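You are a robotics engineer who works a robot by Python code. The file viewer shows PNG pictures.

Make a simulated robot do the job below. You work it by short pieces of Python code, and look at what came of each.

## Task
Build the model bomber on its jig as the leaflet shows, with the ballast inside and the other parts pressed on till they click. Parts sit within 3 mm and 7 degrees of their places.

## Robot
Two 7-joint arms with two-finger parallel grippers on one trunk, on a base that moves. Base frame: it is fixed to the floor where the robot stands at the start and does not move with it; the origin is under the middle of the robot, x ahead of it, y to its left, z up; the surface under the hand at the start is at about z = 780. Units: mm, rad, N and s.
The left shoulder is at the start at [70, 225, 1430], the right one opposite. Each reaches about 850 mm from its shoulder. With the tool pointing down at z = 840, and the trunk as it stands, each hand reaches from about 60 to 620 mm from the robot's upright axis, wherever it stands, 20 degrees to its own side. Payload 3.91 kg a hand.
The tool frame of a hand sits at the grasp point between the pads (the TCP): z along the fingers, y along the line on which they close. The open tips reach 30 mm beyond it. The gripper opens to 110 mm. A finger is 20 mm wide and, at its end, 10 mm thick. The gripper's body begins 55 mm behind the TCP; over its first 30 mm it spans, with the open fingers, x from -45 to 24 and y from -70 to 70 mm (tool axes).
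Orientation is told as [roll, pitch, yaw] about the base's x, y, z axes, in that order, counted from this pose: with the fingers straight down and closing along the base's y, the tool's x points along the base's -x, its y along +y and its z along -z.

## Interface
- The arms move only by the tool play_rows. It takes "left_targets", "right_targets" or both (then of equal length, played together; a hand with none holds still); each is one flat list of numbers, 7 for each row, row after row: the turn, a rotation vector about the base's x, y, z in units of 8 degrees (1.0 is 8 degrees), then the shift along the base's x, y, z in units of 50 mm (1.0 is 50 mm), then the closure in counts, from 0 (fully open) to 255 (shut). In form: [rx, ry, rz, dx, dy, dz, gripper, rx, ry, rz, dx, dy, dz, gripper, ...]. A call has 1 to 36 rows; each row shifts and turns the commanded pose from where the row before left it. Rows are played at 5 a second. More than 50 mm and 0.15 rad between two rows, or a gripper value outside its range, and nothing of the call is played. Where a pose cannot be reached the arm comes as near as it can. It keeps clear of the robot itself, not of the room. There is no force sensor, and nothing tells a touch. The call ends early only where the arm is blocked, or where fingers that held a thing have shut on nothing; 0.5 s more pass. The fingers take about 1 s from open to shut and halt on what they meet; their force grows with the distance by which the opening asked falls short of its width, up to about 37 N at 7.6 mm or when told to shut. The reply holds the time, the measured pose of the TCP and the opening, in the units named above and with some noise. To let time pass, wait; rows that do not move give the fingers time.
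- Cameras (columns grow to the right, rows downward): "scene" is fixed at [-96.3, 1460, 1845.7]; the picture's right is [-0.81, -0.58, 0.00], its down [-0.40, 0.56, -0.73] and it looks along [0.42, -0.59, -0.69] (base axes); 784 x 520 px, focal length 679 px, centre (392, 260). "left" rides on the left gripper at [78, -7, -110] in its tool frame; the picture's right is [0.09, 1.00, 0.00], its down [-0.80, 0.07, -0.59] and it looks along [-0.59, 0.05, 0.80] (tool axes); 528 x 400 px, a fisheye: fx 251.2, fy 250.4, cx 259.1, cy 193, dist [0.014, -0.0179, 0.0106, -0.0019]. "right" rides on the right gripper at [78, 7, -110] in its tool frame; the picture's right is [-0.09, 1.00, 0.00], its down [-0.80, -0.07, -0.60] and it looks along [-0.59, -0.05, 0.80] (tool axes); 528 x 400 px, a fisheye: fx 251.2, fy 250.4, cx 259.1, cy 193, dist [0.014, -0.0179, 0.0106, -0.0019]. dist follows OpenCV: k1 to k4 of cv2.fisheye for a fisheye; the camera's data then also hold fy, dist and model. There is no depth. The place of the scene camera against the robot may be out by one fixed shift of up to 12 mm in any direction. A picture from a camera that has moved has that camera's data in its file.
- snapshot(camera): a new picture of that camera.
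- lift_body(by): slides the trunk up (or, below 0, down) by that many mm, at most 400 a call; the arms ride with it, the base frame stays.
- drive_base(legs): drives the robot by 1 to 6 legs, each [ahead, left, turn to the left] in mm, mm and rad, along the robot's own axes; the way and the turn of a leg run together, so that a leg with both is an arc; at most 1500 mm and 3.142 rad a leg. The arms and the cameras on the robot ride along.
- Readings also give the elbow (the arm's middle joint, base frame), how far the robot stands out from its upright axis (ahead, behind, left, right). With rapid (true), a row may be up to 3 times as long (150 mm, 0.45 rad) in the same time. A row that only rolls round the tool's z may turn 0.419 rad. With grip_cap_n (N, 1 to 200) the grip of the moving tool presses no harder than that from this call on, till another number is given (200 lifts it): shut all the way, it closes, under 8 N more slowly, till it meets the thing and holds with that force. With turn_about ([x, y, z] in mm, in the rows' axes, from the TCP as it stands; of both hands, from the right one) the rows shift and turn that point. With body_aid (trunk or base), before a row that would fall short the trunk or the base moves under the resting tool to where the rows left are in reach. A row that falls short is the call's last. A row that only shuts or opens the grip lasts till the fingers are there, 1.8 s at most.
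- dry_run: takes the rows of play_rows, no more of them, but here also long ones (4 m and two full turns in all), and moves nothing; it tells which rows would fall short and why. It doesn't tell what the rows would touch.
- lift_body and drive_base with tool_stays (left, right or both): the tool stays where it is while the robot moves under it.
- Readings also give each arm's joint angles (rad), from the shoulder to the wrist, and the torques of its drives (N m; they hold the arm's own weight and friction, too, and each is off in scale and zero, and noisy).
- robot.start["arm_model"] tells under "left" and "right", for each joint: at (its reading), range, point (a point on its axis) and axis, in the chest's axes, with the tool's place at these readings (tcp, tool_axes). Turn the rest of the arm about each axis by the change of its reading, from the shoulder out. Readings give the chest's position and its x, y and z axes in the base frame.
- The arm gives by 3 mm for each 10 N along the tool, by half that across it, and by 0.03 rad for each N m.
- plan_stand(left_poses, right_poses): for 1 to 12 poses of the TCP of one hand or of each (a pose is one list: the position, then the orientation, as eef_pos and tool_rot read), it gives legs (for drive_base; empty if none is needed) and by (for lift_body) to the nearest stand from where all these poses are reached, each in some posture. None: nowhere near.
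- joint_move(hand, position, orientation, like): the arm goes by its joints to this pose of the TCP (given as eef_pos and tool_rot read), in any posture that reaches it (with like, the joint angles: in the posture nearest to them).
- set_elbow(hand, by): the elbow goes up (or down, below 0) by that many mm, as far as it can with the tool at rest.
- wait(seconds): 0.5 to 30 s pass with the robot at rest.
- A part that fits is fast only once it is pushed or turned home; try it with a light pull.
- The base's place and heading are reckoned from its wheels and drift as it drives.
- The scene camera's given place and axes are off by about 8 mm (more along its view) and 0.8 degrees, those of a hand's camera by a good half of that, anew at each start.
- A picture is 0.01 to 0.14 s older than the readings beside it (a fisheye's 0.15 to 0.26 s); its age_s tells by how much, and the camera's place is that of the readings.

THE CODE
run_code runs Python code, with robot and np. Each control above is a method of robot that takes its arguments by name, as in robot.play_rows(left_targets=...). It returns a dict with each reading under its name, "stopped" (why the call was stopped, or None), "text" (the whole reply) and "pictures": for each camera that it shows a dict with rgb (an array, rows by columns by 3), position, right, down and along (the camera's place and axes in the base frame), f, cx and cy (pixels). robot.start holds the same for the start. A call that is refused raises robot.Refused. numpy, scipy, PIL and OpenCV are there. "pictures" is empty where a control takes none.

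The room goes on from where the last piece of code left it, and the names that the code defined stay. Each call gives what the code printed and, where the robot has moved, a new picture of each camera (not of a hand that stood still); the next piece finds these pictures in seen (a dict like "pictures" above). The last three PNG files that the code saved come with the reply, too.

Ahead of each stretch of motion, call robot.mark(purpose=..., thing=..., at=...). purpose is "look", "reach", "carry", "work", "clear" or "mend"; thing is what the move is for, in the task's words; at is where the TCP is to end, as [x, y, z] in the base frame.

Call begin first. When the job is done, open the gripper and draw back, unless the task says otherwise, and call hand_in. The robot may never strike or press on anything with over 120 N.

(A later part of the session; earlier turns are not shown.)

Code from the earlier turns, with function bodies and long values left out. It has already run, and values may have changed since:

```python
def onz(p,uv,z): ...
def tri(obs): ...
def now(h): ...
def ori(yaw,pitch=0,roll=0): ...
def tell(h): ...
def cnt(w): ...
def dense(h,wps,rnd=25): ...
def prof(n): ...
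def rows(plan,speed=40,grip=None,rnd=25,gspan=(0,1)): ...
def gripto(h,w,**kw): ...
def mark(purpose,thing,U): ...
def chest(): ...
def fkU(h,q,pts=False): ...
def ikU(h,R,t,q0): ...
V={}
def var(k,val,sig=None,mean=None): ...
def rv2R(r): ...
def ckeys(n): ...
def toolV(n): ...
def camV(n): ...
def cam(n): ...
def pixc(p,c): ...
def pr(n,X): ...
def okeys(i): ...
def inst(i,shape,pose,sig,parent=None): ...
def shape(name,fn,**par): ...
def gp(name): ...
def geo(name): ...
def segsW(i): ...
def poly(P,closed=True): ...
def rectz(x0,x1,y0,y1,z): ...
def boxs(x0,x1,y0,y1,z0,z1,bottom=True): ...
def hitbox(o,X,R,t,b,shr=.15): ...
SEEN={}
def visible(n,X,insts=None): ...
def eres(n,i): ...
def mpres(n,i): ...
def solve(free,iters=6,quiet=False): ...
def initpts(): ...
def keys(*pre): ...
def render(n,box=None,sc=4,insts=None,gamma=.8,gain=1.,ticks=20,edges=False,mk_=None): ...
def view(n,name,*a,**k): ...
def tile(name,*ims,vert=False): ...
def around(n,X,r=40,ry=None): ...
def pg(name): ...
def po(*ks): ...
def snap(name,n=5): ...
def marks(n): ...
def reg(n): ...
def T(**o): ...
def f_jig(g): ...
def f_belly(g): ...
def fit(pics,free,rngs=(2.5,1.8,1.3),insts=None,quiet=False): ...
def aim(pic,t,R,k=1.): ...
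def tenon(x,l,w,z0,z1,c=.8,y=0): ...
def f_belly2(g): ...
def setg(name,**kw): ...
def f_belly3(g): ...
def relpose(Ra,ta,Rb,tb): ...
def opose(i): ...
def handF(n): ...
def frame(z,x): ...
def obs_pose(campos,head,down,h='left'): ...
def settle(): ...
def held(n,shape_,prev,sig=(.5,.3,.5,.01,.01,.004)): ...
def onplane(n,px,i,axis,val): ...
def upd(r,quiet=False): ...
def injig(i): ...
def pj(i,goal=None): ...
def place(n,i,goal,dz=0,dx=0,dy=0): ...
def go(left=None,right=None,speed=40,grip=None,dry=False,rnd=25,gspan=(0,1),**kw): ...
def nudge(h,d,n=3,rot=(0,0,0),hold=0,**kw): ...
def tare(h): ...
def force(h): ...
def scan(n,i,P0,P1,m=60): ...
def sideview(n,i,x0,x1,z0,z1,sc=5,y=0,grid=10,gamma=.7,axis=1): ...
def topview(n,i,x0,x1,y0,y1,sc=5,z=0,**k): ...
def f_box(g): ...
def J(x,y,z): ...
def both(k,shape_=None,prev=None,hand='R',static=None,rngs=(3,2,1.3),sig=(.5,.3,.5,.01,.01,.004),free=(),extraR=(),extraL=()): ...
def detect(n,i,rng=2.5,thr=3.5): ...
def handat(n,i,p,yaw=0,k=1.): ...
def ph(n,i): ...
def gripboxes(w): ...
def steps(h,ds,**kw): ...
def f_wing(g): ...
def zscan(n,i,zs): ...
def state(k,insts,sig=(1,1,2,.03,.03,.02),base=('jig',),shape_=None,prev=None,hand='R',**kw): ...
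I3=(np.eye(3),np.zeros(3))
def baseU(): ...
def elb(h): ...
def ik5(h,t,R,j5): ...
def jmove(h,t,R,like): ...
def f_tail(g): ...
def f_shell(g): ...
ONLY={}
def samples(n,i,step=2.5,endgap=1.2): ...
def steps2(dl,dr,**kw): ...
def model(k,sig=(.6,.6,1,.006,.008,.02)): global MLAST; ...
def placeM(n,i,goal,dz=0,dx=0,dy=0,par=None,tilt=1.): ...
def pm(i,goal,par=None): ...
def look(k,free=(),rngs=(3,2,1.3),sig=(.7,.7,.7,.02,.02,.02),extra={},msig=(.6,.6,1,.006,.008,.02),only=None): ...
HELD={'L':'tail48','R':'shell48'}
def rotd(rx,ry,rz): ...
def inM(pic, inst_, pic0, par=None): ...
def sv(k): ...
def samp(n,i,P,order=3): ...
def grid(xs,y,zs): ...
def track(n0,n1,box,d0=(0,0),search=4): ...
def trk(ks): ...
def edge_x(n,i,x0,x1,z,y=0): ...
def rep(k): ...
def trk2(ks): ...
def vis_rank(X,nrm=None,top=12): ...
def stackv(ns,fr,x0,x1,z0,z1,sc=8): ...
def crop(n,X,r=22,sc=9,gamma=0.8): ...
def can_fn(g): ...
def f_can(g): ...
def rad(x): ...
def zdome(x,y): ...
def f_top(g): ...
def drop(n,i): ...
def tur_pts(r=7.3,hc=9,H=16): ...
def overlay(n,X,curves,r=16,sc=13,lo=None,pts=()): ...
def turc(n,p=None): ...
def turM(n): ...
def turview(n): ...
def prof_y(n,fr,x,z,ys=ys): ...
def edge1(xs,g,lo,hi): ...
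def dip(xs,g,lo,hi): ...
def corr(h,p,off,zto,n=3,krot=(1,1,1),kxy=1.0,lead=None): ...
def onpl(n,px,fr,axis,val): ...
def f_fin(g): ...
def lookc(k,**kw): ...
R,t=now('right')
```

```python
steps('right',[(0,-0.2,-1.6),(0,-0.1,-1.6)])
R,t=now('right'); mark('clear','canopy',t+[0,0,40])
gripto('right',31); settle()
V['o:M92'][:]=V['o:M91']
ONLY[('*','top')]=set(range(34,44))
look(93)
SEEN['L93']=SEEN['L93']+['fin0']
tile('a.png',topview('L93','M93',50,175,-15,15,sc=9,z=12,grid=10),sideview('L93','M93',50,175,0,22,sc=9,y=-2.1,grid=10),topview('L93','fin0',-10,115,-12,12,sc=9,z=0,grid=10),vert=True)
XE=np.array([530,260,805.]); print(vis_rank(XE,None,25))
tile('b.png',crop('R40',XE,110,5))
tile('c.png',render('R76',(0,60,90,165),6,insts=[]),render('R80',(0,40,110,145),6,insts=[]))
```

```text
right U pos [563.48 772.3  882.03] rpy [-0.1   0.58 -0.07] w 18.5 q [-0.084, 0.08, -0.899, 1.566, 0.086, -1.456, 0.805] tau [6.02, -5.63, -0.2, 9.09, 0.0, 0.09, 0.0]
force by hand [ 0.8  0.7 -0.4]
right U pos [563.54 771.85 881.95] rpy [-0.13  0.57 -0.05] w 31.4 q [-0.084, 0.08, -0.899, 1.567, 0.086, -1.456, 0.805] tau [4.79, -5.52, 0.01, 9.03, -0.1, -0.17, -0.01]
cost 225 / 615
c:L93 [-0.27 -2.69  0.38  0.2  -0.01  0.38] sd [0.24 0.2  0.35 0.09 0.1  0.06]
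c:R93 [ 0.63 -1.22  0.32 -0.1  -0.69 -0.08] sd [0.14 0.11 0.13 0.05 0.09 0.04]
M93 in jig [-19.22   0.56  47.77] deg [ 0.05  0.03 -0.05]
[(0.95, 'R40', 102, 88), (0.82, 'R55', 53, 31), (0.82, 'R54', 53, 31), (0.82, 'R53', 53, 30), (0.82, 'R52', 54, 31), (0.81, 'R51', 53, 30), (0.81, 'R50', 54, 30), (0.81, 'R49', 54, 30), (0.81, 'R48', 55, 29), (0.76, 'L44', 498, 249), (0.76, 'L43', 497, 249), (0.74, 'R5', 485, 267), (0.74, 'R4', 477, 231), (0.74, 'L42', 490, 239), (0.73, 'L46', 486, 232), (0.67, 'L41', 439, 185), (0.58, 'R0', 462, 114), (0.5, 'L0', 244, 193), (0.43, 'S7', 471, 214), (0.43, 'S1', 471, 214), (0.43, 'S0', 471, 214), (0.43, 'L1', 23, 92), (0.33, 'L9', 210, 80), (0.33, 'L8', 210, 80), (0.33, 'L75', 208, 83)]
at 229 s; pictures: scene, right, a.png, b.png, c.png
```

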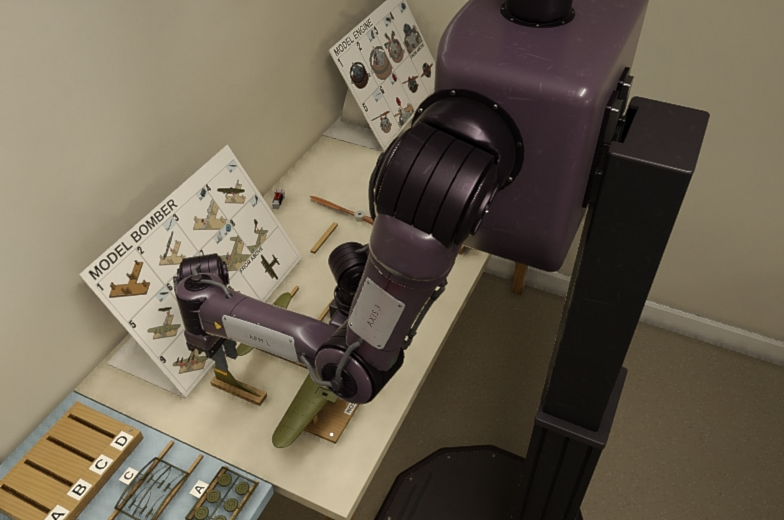

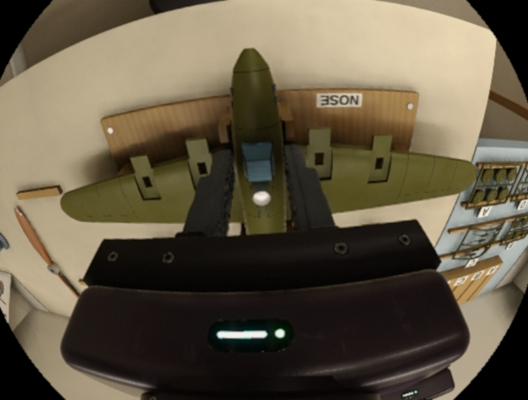

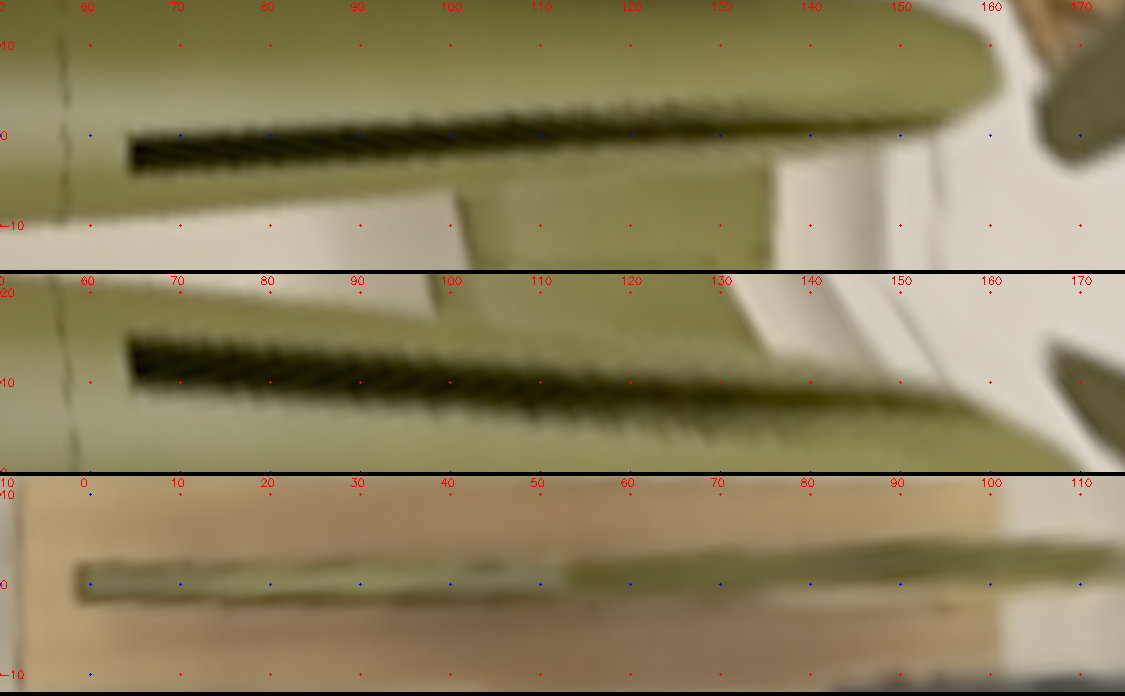

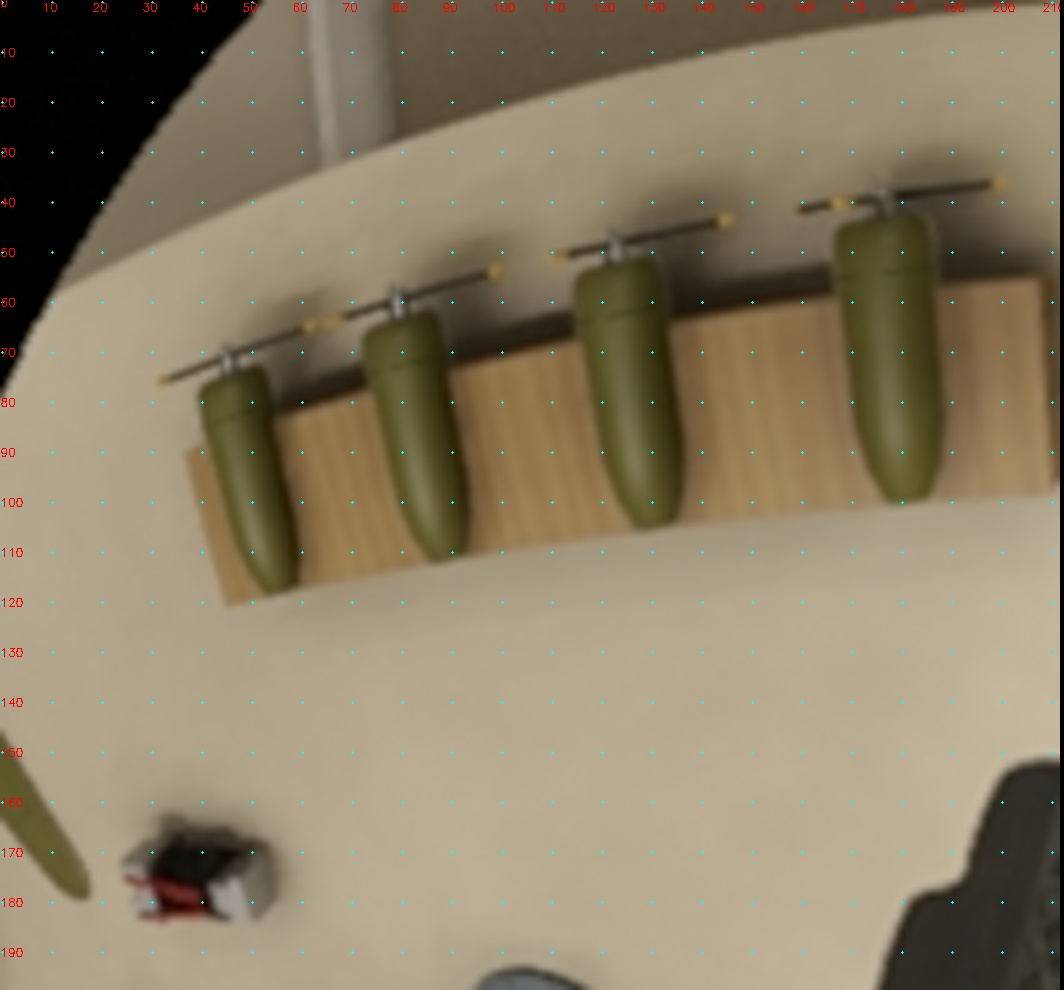

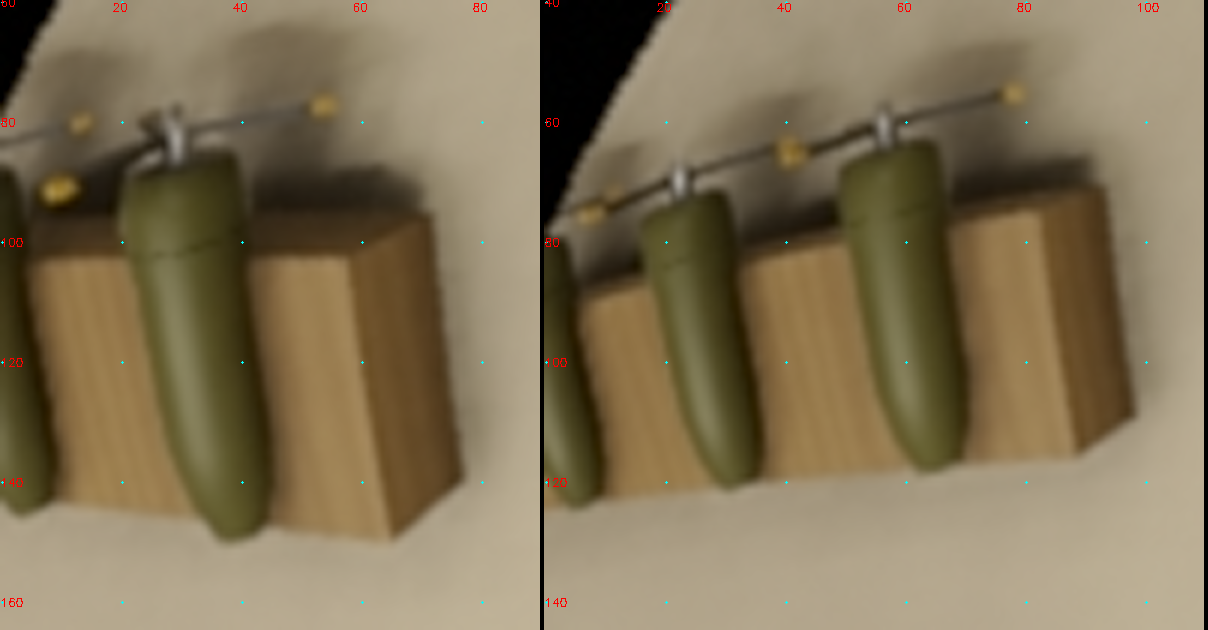

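```python
fit(['L93'],['o:fin0','g:fin','c:L93'],insts=['fin0']); po('o:fin0','c:L93'); pg('fin'); ph('L93','fin0')
def T3(*o):
    X,r=tri([(cam(n),p) for n,p in o]); print(np.round(X,1),np.round(np.abs(r).max(),2)); return X
hub=T3(('R40',(176,39.3)),('R76',(28.7,82.7)),('R80',(56.6,61)))
tail_=T3(('R40',(180,99.5)),('R76',(38.5,148.5)),('R80',(64.5,117)))
hub2=T3(('R40',(122.6,48.3)),('R80',(22.5,69.3)))
b1=T3(('R40',(207.7,55.3)),('R76',(57.5,102.3)),('R80',(83,74.3)))
b2=T3(('R40',(210.3,98)),('R76',(64.7,149.8)),('R80',(88.7,115.7)))
tA=T3(('R40',(199.3,36)),('R76',(53.8,77.2)),('R80',(78.3,55.3)))
tB=T3(('R40',(167.4,40.2)),('R76',(9.5,91)),('R80',(40.8,65)))
for p in ((122.6,48.3),(79,59.7),(45,71)): print(onz(cam('R40'),p,hub[2]))
for p in ((130.5,105),(88.5,111.7),(55.3,118)): print(onz(cam('R40'),p,tail_[2]))
for p in ((36.5,90),(45,120.7)): print(onz(cam('R40'),p,b1[2]))
tile('a.png',topview('R40',I3,485,570,145,385,sc=4.5,z=hub[2],grid=10),sideview('R76',I3,485,570,775,840,sc=8,y=hub[1]))
tile('b.png',crop('L44',np.array([530,200,805.]),40,7),crop('R5',np.array([530,200,805.]),40,7))
```

```text
cost 295 / 746
o:fin0 [707.39 895.93 791.89   0.36   0.14   0.27] sd [0.16 0.06 0.26 0.19 0.2  0.13]
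c:L93 [-0.29 -2.73  0.09  0.13 -0.05  0.39] sd [0.2  0.11 0.16 0.07 0.09 0.05]
fin {'z0': (0.33, 0.25), 'x1': (48.4, 0.22), 'z1': (15.52, 0.29), 'x2': (63.78, 0.47), 'z2': (43.93, 0.67), 'x3': (72.22, 0.34), 'z3': (50.51, 0.37), 'x4': (80.83, 0.64), 'z4': (49.58, 0.43), 'x5': (90.11, 0.41), 'z5': (41.63, 0.59), 'x6': (96.07, 0.32), 'z6': (22.29, 0.84), 'x7': (96.06, 0.37), 'w': (1.85, 0.03), 'ya': (64.87, 0.28), 'yb': (27.59, 0.32), 'yc': (92.91, 0.37), 'yd': (34.89, 0.32)}
hand in fin0 [56.69 -0.13 98.91] [-0.26 -0.02  0.29]
[493.9 344.5 802.9] 0.5
[552.1 342.9 803.5] 0.2
[493.6 290.3 803.7] 0.2
[512.2 371.7 797.7] 0.3
[554.  371.5 798.2] 0.4
[493.4 363.5 791. ] 0.6
[493.3 343.7 824.2] 0.5
[493.437 289.931 802.945]
[493.496 234.935 802.945]
[493.346 180.438 802.945]
[552.315 288.929 803.483]
[552.473 233.459 803.483]
[552.005 178.722 803.483]
[512.332 151.94  797.705]
[553.906 152.057 797.705]
at 229 s; pictures: a.png, b.png
```

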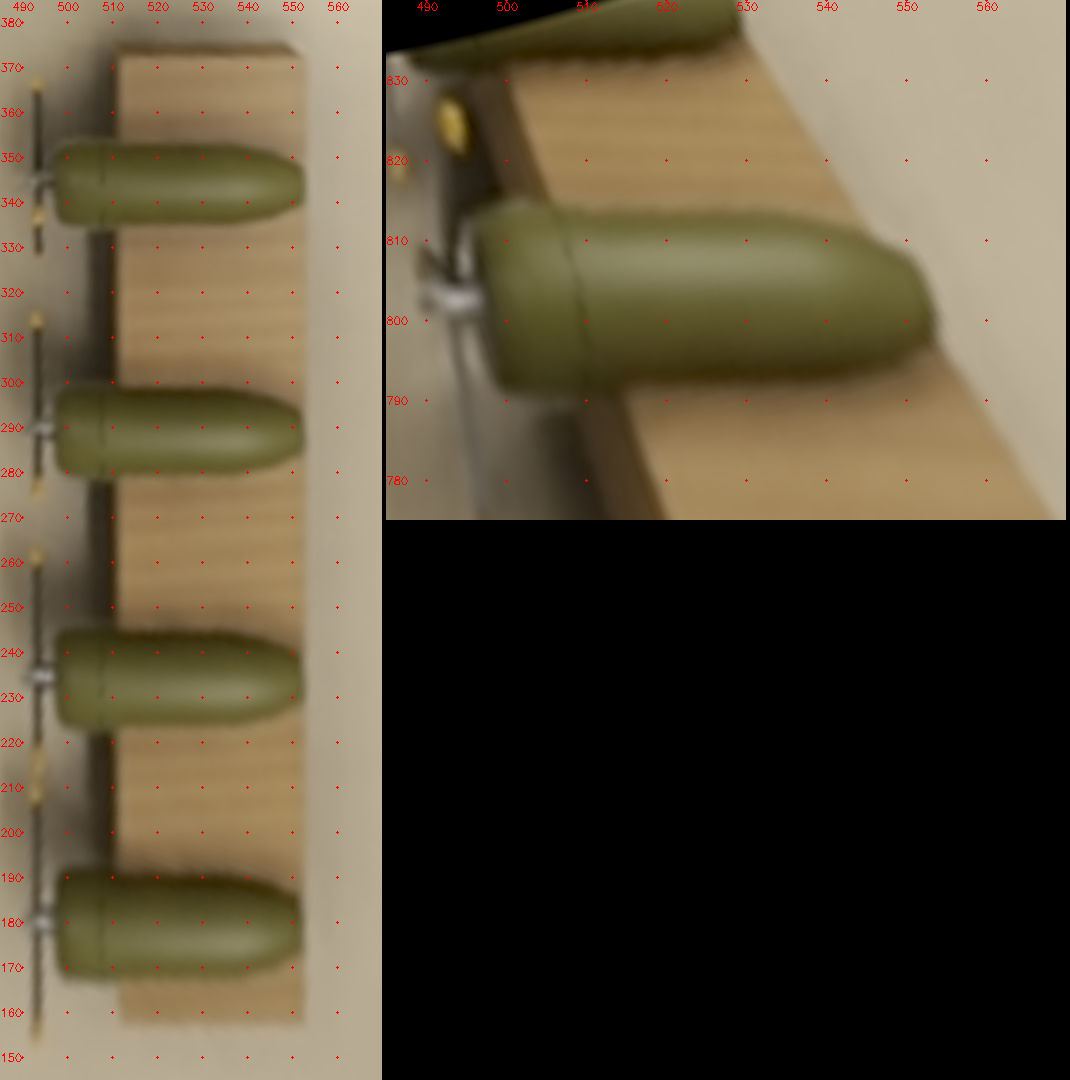

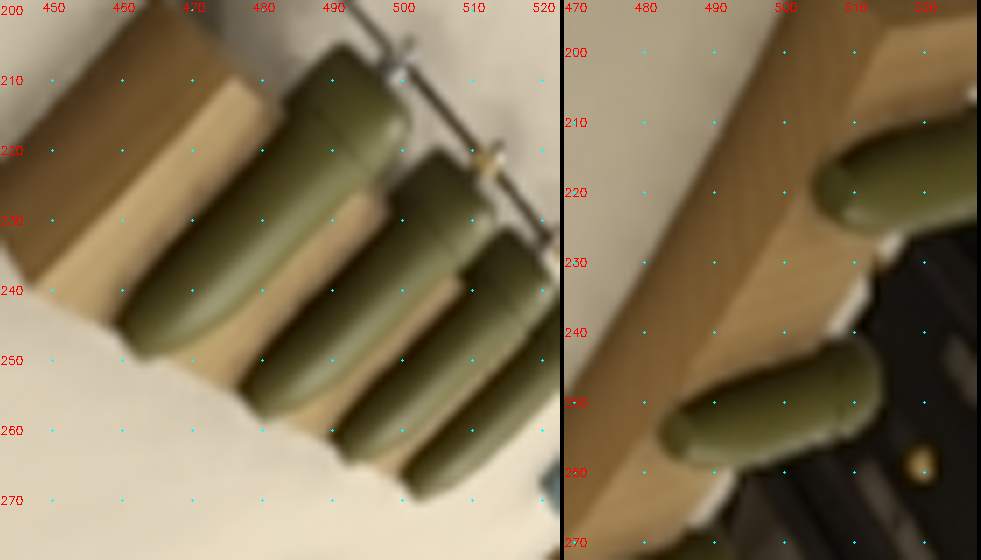

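```python
ims=[sideview('R82','wingM82',-55,10,-14,4,sc=16,y=y,grid=5,gamma=0.55) for y in (-85.6,-35.9)]+[sideview('L57','wingM57',-55,10,-14,4,sc=16,y=y,grid=5,gamma=0.55) for y in (85.6,35.9)]
tile('a.png',*ims,vert=True)
tile('b.png',topview('L81','wingM81',-55,15,20,110,sc=9,z=-6.95,grid=5),topview('R75','wingM75',-55,15,20,110,sc=9,z=-6.95,grid=5))
```

```text
at 229 s; pictures: a.png, b.png
```

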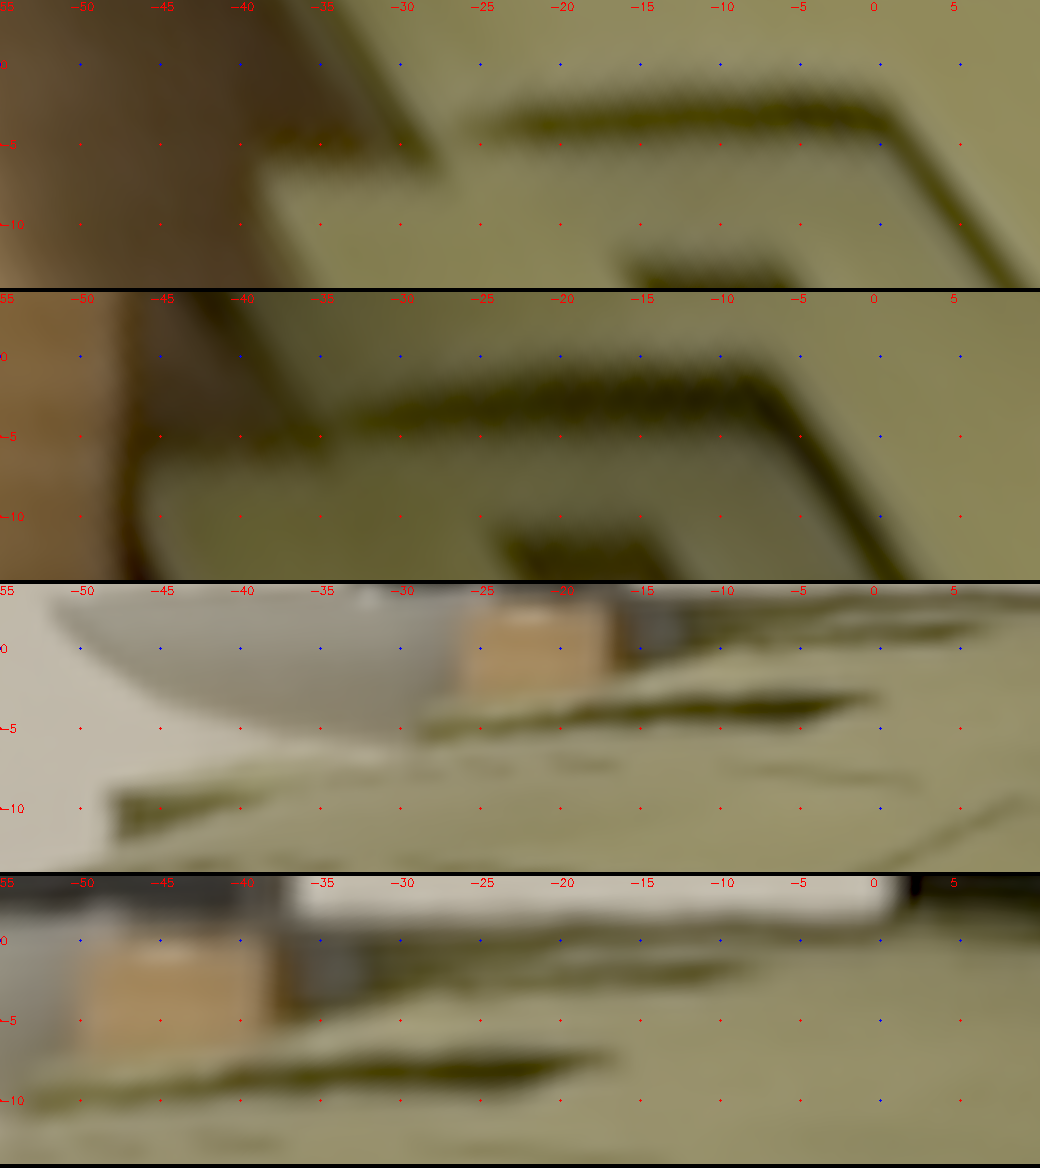

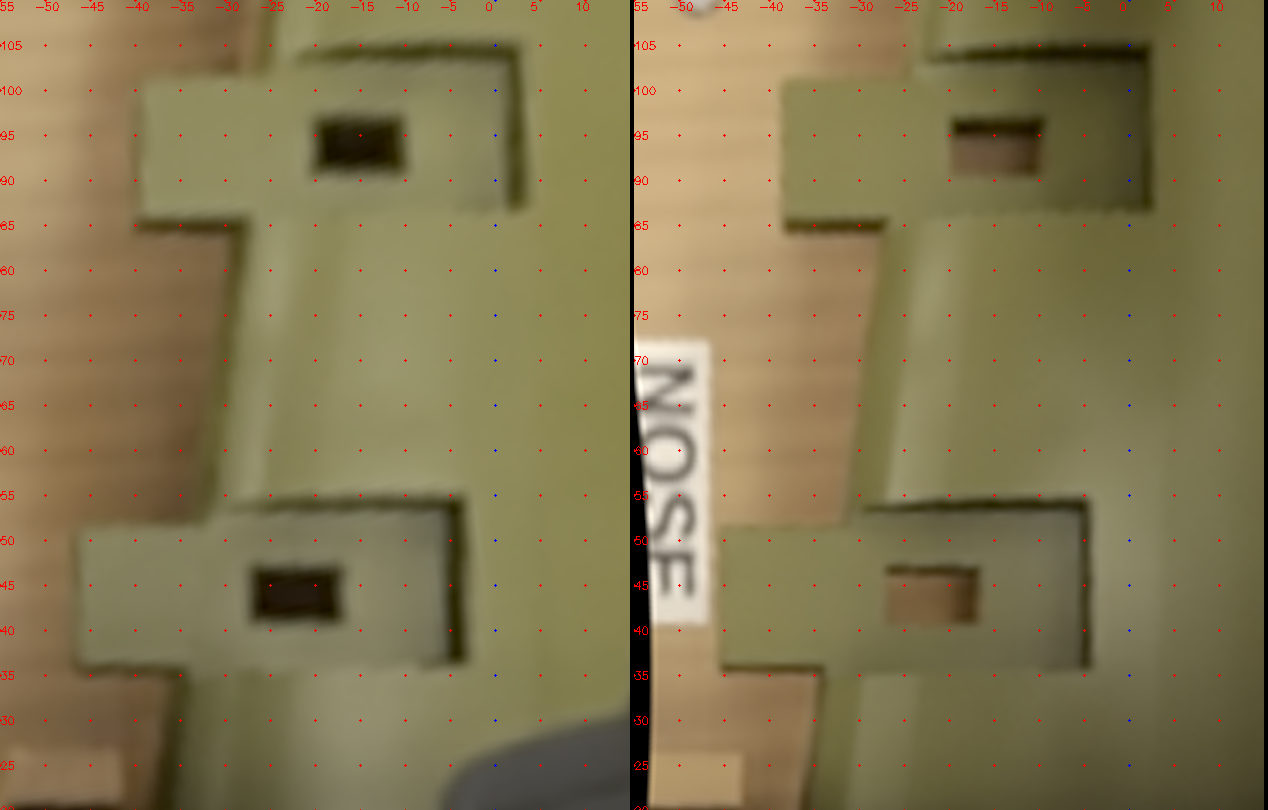

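```python
pg('jig')
wl=handat('L93','fin0',(58,-0.1,38.5),0)
Rr,tr=now('right')
RC=[(tr+[0,0,45],None),(np.array([545,560,925.]),None),(np.array([526,344,895.]),ori(0)),(np.array([526,344,862.]),None)]
mark('reach','fin',wl[0])
go(left=[wl],right=RC,speed=38,grip={'right':30})
settle(); look(94)
SEEN['L94']=SEEN['L94']+['fin0']; fit(['L94'],['o:fin0','g:fin','c:L94'],insts=['fin0']); ph('L94','fin0')
view('L94','a.png',(220,40,320,230),5)
tile('b.png',render('R94',(40,70,330,230),4,insts=[]))
```

```text
jig {'x0': (-123.69, 0.18), 'x1': (-39.87, 0.06), 'x2': (123.9, 0.21), 'W': (148.66, 0.2), 'w': (29.69, 0.05), 'th': (7.59, 0.04), 'xf': (-109.21, 0.15), 'ct': (5.9, 0.02), 'fi': (18.0, 0.13), 'fo': (24.58, 0.09), 'zf': (31.24, 0.11), 'ri': (19.1, 0.04), 'ro': (24.77, 0.04), 'zr': (30.53, 0.25), 'ze': (46.83, 0.08), 'tx0': (103.72, 0.15), 'tx1': (111.45, 0.17), 'tw': (7.5, 0.1), 'tz': (35.33, 0.12), 'px0': (-73.3, 0.1), 'px1': (-47.78, 0.07), 'py0': (123.47, 0.17), 'py1': (135.16, 0.18), 'pz': (36.46, 0.06), 'kl': (5.58, 0.3), 'kw': (2.76, 0.22), 'kz': (37.94, 0.44)}
left U pos [764.7  898.76 831.48] rpy [0.13 0.25 0.26] w 18.9 q [0.283, 0.15, -0.291, 1.023, -0.623, -1.19, 0.85] tau [12.35, -0.52, 2.73, 6.51, 0.22, -0.09, 0.0]
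right U pos [525.72 343.67 861.72] rpy [0.35 0.03 0.03] w 31.4 q [-0.403, -0.065, 0.663, 1.719, -0.777, -1.281, 0.101] tau [2.4, 3.46, 1.8, 7.93, 0.0, -0.15, 0.03]
cost 214 / 489
c:L94 [ 0.37 -2.29  0.67  0.08 -0.07  0.15] sd [0.23 0.14 0.26 0.1  0.09 0.08]
c:R94 [ 1.92  0.77  2.13 -0.06 -0.09 -0.02] sd [0.42 0.75 0.77 0.12 0.12 0.08]
M94 in jig [-18.62  -0.16  46.88] deg [ 0.28 -0.98  0.71]
cost 403 / 873
hand in fin0 [57.67  0.41 40.46] [-0.11  0.1  -0.04]
at 234 s; pictures: scene, right, left, a.png, b.png
```

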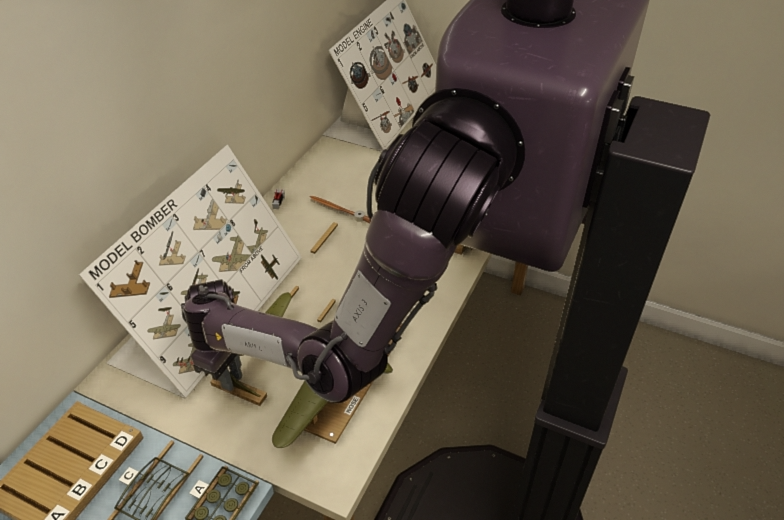

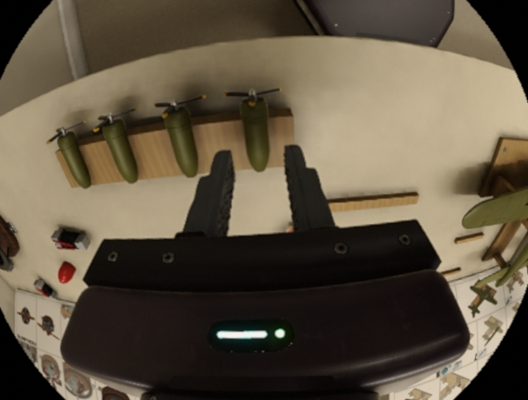

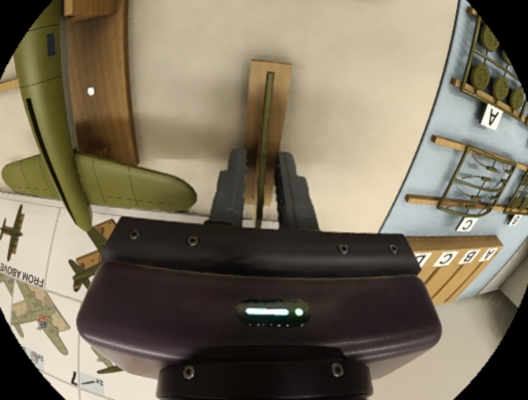

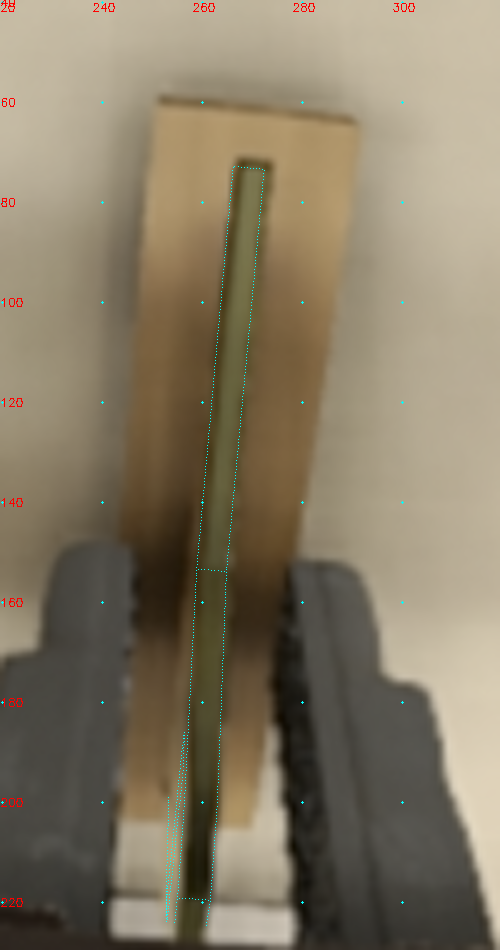

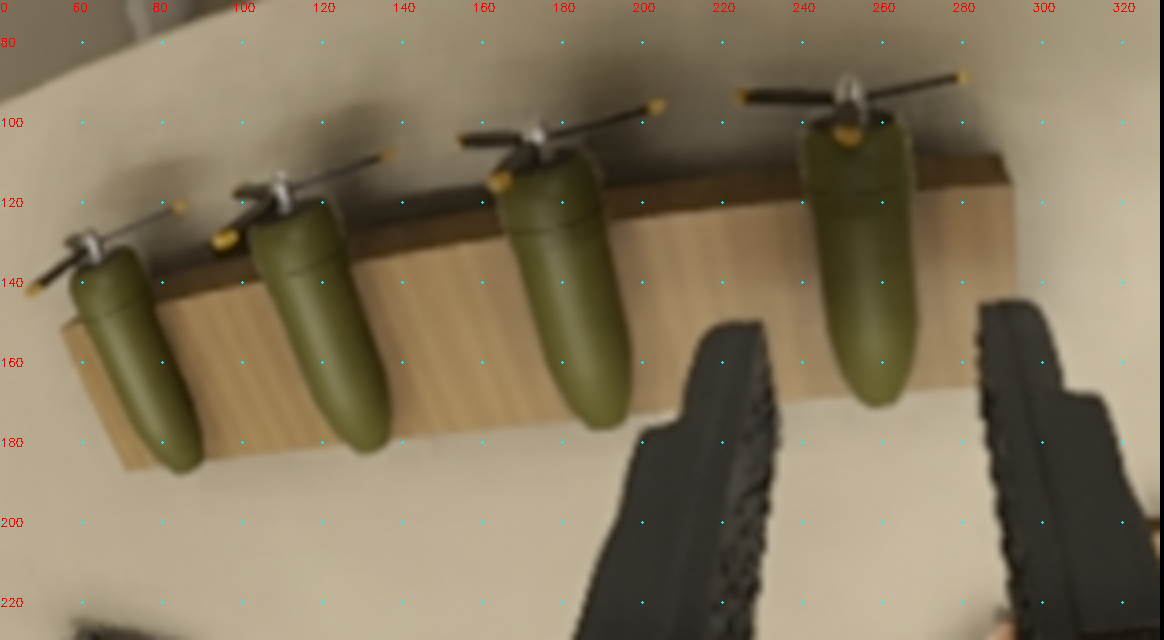

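```python
gripto('left',0,grip_cap_n=35)
Rh,th=handF('L94'); pF=relpose(Rh,th,*opose('fin0')); pF[1]=-0.3; print(pF)
inst('fin94','fin',pF,[.3,.5,.2,.005,.003,.01],'t:L94')
GFIN=[64.5,0,15.2,0,0,0]
MLAST='M93'
w=placeM('L94','fin94',GFIN,dz=17,dx=0.5); print(w[0])
Rl,tl=now('left')
mark('carry','fin',w[0]-[0,0,17])
steps('left',[(0,0,3),(0,0,6),(0,0,9)])
snap('L95'); snap('S95')
tile('a.png',render('L95',(220,30,320,230),4,insts=[]),render('S95',(195,345,275,415),11,insts=[]))
```

```text
left U pos [764.29 898.77 831.92] rpy [0.15 0.3  0.26] w 3.0 q [0.281, 0.15, -0.291, 1.026, -0.625, -1.192, 0.852] tau [12.11, 0.02, 2.84, 6.39, 0.26, -0.11, -0.01]
[-57.598  -0.3   -40.557   0.002  -0.002   0.001]
[763.937 772.131 907.108]
left U pos [766.77 896.55 849.99] rpy [0.11 0.24 0.21] w 3.0 q [0.26, 0.141, -0.244, 1.098, -0.67, -1.255, 0.867] tau [12.54, -0.78, 2.22, 6.6, 0.31, -0.11, -0.05]
force by hand [3.1 2.7 3.5]
at 236 s; pictures: scene, left, a.png
```

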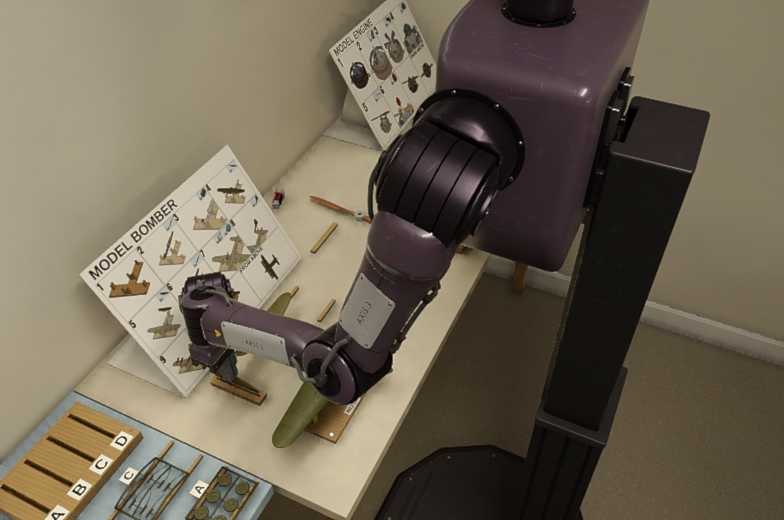

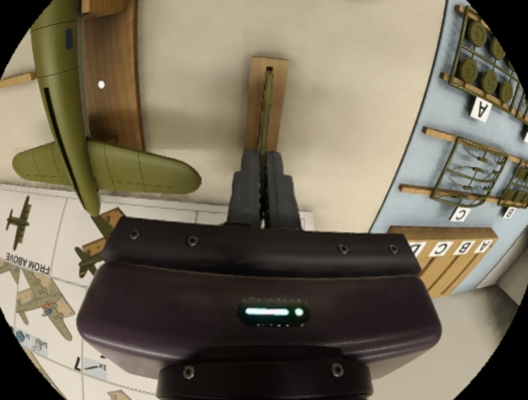

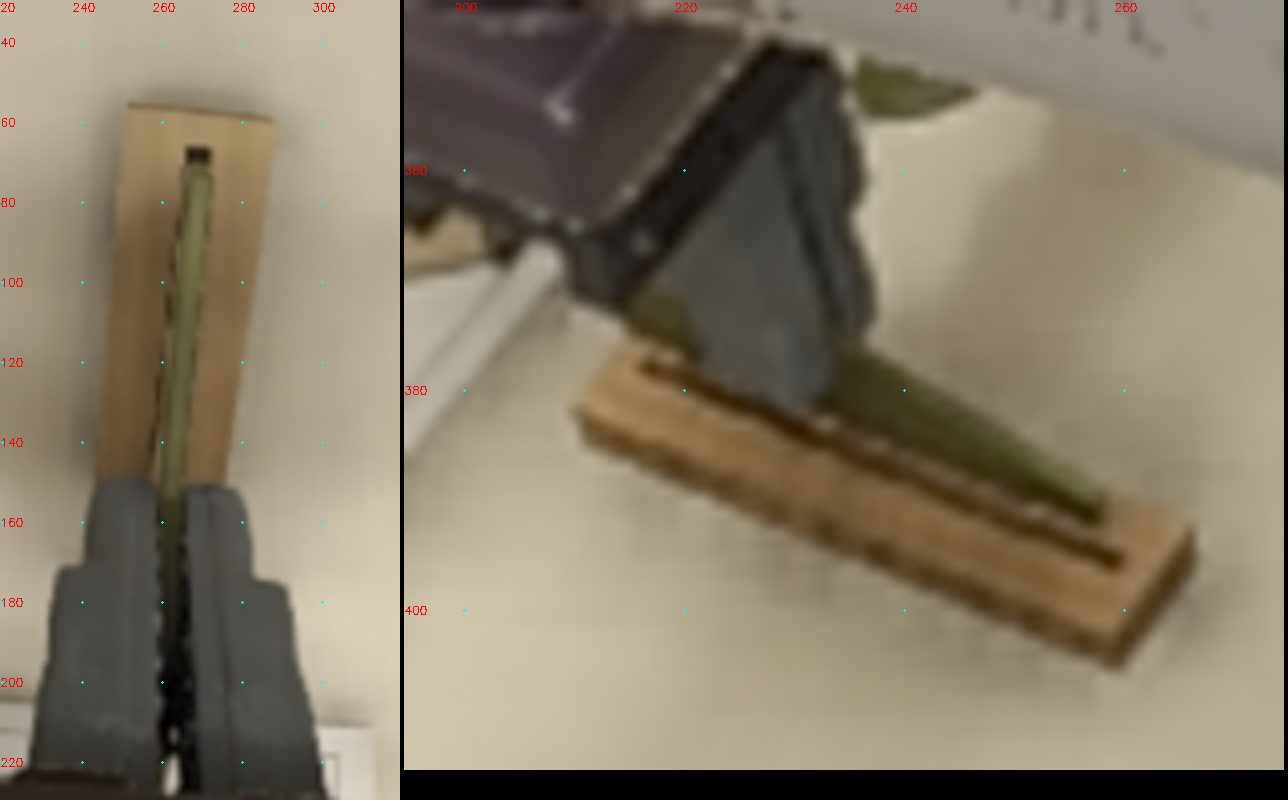

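```python
Rl,tl=now('left')
go(left=[(np.array([tl[0],tl[1],915.]),None),(w[0]+[0,0,12],w[1]),w],speed=22)
settle()
MLAST='M93'; HELD.clear(); HELD['L']='fin94'
look(96); pm('fin96',GFIN)
view('L96','a.png',(225,45,305,165),8,gamma=0.7)
view('L96','b.png',(60,0,460,240),3)
tile('c.png',sideview('S95','fin0',-15,110,-20,45,sc=8,y=2,grid=10))
```

```text
left U pos [761.12 773.65 904.05] rpy [-0.34  0.08 -0.23] w 3.0 q [0.295, -0.03, -0.37, 1.183, -0.674, -1.436, 1.042] tau [12.64, -4.18, 2.0, 7.2, 0.22, -0.02, -0.03]
cost 158 / 489
c:L96 [ 0.49 -0.93  0.7   0.12 -0.12  0.15] sd [0.27 0.28 0.27 0.12 0.16 0.09]
c:R96 [ 3.19  0.28  2.76 -0.04 -0.1  -0.1 ] sd [0.4  0.63 0.65 0.09 0.09 0.07]
o:fin96 [-57.7   -0.93 -40.21  -1.31  -0.74  -0.38] sd [0.27 0.1  0.61 0.48 1.05 0.31]
M96 in jig [-19.62   0.33  48.42] deg [ 0.31 -0.02 -0.03]
fin96 minus goal [-1.7   2.46 13.48] deg [-1.82 -0.77 -0.32]
at 240 s; pictures: scene, left, a.png, b.png, c.png
```

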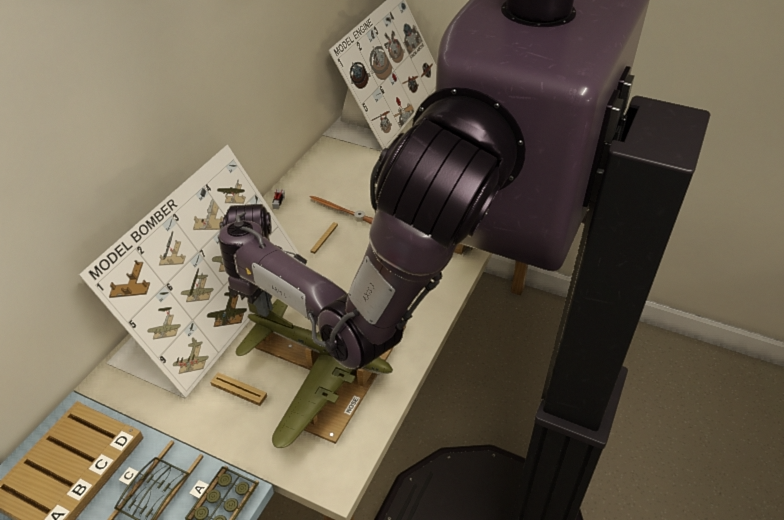

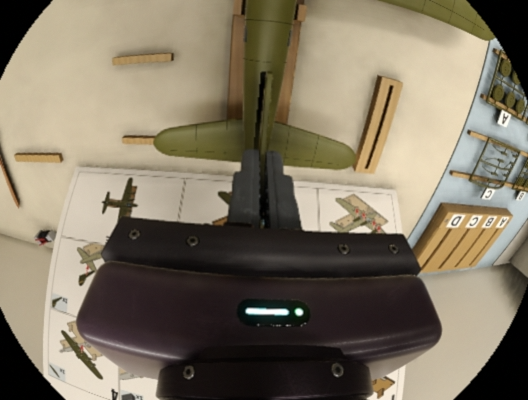

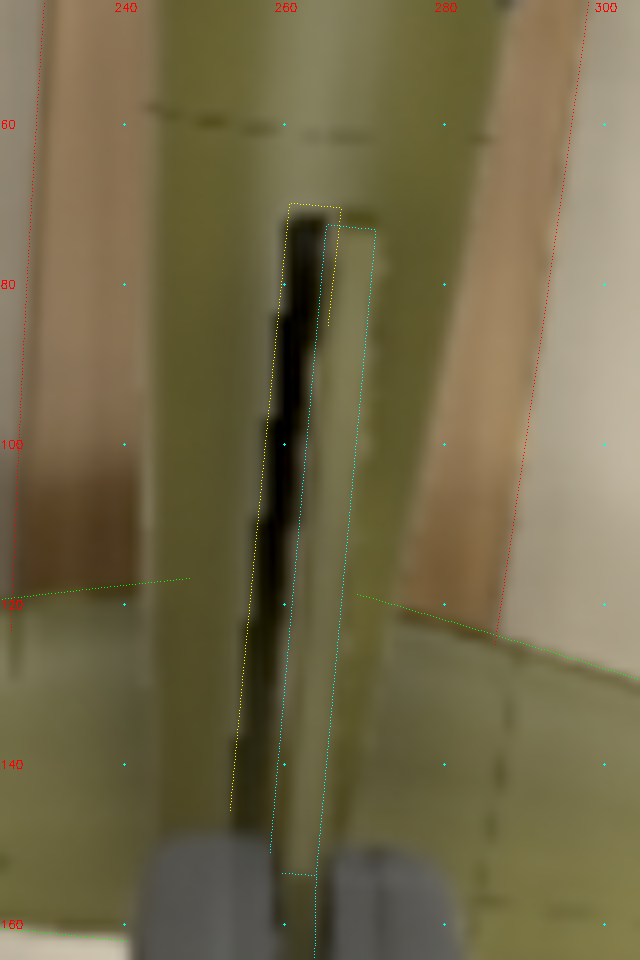

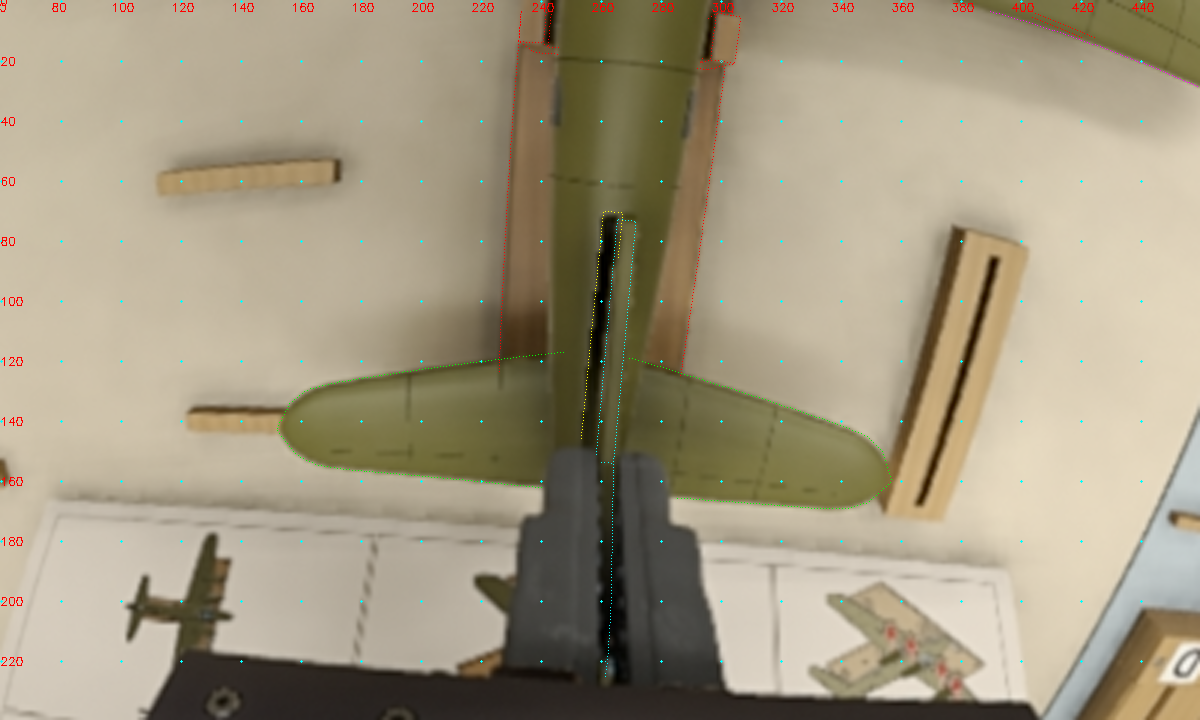

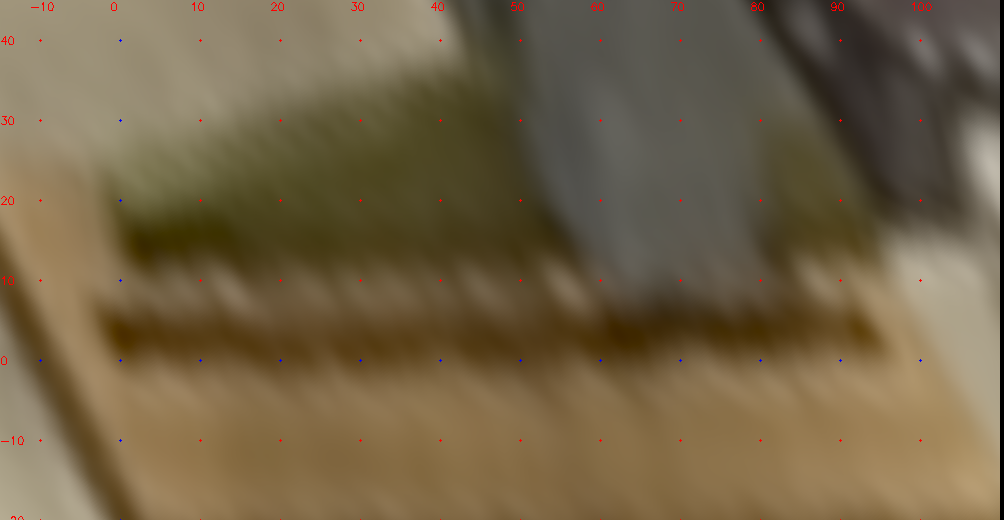

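```python
V['c:L95']=V['c:L94'].copy()
ys=np.arange(-8,8.01,0.05)
for n in ('L94','L95','L96'):
    fr=handF(n)
    for x in (4,14,24,34,42):
        g=np.mean([prof_y(n,fr,-57.6+xx,-40.55+0.3+15.2*xx/48.4,ys) for xx in np.arange(x-3,x+3.1,0.5)],0)
        print(n,x,np.round(g[80:241:8]).astype(int).tolist())
print(np.round(ys[80:241:8],1))
for x in (68,80,92,104,114):
    g=np.mean([prof_y('L96','M96',xx,zdome(xx,2.2),ys) for xx in np.arange(x-3,x+3.1,0.5)],0); print(x,round(edge1(ys,g,-3.5,-1),2))
ys2=np.arange(-22,22.01,0.05)
for x in (40,55,70,85,95):
    g=np.mean([samp('L96','M96',np.stack([0*ys2+xx,ys2,0*ys2],-1))[:,2] for xx in np.arange(x-2,x+2.1,0.5)],0); r=rad(x); a,b=edge1(ys2,g,-r-2,-r+2),edge1(ys2,g,r-2,r+2); print(x,round(a,2),round(b,2),round((a+b)/2,2))
```

```text
L94 4 [120, 120, 120, 117, 96, 64, 48, 54, 71, 83, 86, 85, 84, 78, 69, 70, 84, 103, 117, 120, 119]
L94 14 [79, 79, 78, 73, 58, 42, 42, 55, 68, 76, 79, 80, 79, 74, 66, 63, 67, 73, 77, 80, 82]
L94 24 [55, 55, 54, 51, 45, 39, 42, 54, 63, 67, 68, 68, 66, 61, 58, 59, 62, 63, 65, 66, 68]
L94 34 [46, 45, 45, 44, 40, 38, 41, 51, 61, 65, 65, 64, 61, 56, 52, 55, 60, 64, 66, 68, 69]
L94 42 [27, 29, 35, 41, 39, 34, 37, 46, 54, 59, 59, 58, 55, 53, 52, 51, 50, 50, 52, 53, 55]
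L95 4 [81, 80, 74, 65, 57, 53, 57, 67, 77, 81, 82, 81, 77, 70, 71, 80, 90, 95, 96, 95, 94]
L95 14 [54, 50, 46, 49, 59, 61, 62, 68, 73, 77, 77, 77, 74, 70, 70, 73, 75, 77, 78, 79, 79]
L95 24 [54, 51, 50, 53, 57, 55, 52, 57, 62, 65, 66, 64, 61, 59, 62, 70, 76, 78, 80, 80, 80]
L95 34 [46, 36, 37, 45, 47, 46, 47, 54, 63, 65, 65, 63, 59, 56, 60, 69, 76, 77, 78, 78, 79]
L95 42 [37, 37, 49, 63, 61, 51, 48, 52, 58, 62, 63, 61, 57, 54, 57, 63, 69, 71, 71, 72, 73]
L96 4 [4, 5, 11, 24, 37, 46, 56, 65, 71, 73, 73, 73, 69, 62, 54, 48, 45, 44, 44, 45, 45]
L96 14 [1, 5, 19, 38, 51, 55, 59, 66, 72, 75, 75, 74, 72, 68, 61, 53, 47, 44, 44, 45, 45]
L96 24 [3, 11, 26, 41, 49, 49, 50, 57, 63, 65, 65, 63, 60, 56, 54, 53, 52, 51, 50, 50, 50]
L96 34 [12, 21, 38, 53, 56, 52, 50, 54, 61, 63, 63, 61, 57, 53, 49, 48, 47, 45, 45, 47, 50]
L96 42 [16, 19, 25, 31, 32, 33, 40, 49, 57, 60, 60, 59, 56, 51, 45, 39, 36, 37, 41, 45, 48]
[-4.  -3.6 -3.2 -2.8 -2.4 -2.  -1.6 -1.2 -0.8 -0.4 -0.   0.4  0.8  1.2  1.6  2.   2.4  2.8  3.2  3.6  4. ]
68 -2.18
80 -1.9
92 -2.01
104 -2.29
114 -2.05
40 -15.33 15.42 0.04
55 -14.47 14.66 0.1
70 -13.66 14.06 0.2
85 -12.6 13.05 0.22
95 -12.65 11.99 -0.33
at 240 s; pictures: none, as the robot has not moved
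```

```python
HELD.clear(); ONLY[('*','top')]=set(); setg('top',s0=64.3,s1=158,sw=2.25)
FINH=np.array([-57.65,-0.05,-40.55,0,-0.002,np.radians(-0.15)]); GFIN=[64.7,0.1,11.8,0,0,0]
def lookf(k,**kw):
    look(k,**kw); n='L%d'%k; i='fin%d'%k
    inst(i,'fin',FINH,[.1]*3+[.001]*3,'t:'+n); SEEN[n]=[j for j in SEEN[n] if j!=i]+[i]
    o=[]
    for x in (40,55,70,85):
        g=np.mean([samp(n,MLAST,np.stack([0*ys2+xx,ys2,0*ys2],-1))[:,2] for xx in np.arange(x-2,x+2.1,0.5)],0); r=rad(x); a,b=edge1(ys2,g,-r-2,-r+2),edge1(ys2,g,r-2,r+2); o.append(round((a+b)/2,2))
    print('fuselage centre',o)
    tile('a.png',render(n,(235,50,300,160),7,gamma=0.7,insts=[]),render(n,(130,0,400,200),3.6))
    p=pm(i,GFIN); print('y front %.2f mid %.2f rear %.2f'%(p[1],p[1]+48*p[5],p[1]+96*p[5])); return p
inst('fin96','fin',FINH,[.1]*3+[.001]*3,'t:L96'); p=pm('fin96',GFIN)
p[0]-=0.5
corr('left',p,FINH[:3],10.8,n=4,krot=(.6,.5,.8),kxy=0.92,lead=2)
tare('left'); p=lookf(97,msig=(.2,.2,.4,.002,.002,.003))
```

```text
fin96 minus goal [-1.85  3.23 16.54] deg [-0.51 -0.14 -0.09]
corr [ 2.21 -3.12 -5.81] [0.31 0.07 0.07]
left U pos [764.11 770.67 899.91] rpy [-0.27  0.05 -0.33] w 3.0 q [0.318, -0.03, -0.387, 1.145, -0.656, -1.414, 1.038] tau [13.02, -3.93, 1.77, 7.42, 0.31, -0.05, -0.01]
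force by hand [3.3 0.9 5.3]
cost 108 / 360
c:L97 [ 1.15 -0.92 -0.09 -0.03 -0.1   0.18] sd [0.21 0.21 0.26 0.09 0.11 0.07]
c:R97 [ 3.29  0.05  3.1  -0.07 -0.1  -0.08] sd [0.4  0.63 0.63 0.09 0.09 0.07]
M97 in jig [-19.33   0.    47.98] deg [ 0.18 -0.11  0.  ]
fuselage centre [0.5, 0.41, 0.32, 0.43]
fin97 minus goal [ 1.52  0.32 12.05] deg [-0.51 -0.11 -0.17]
y front 0.32 mid 0.17 rear 0.03
at 242 s; pictures: scene, left, a.png
```

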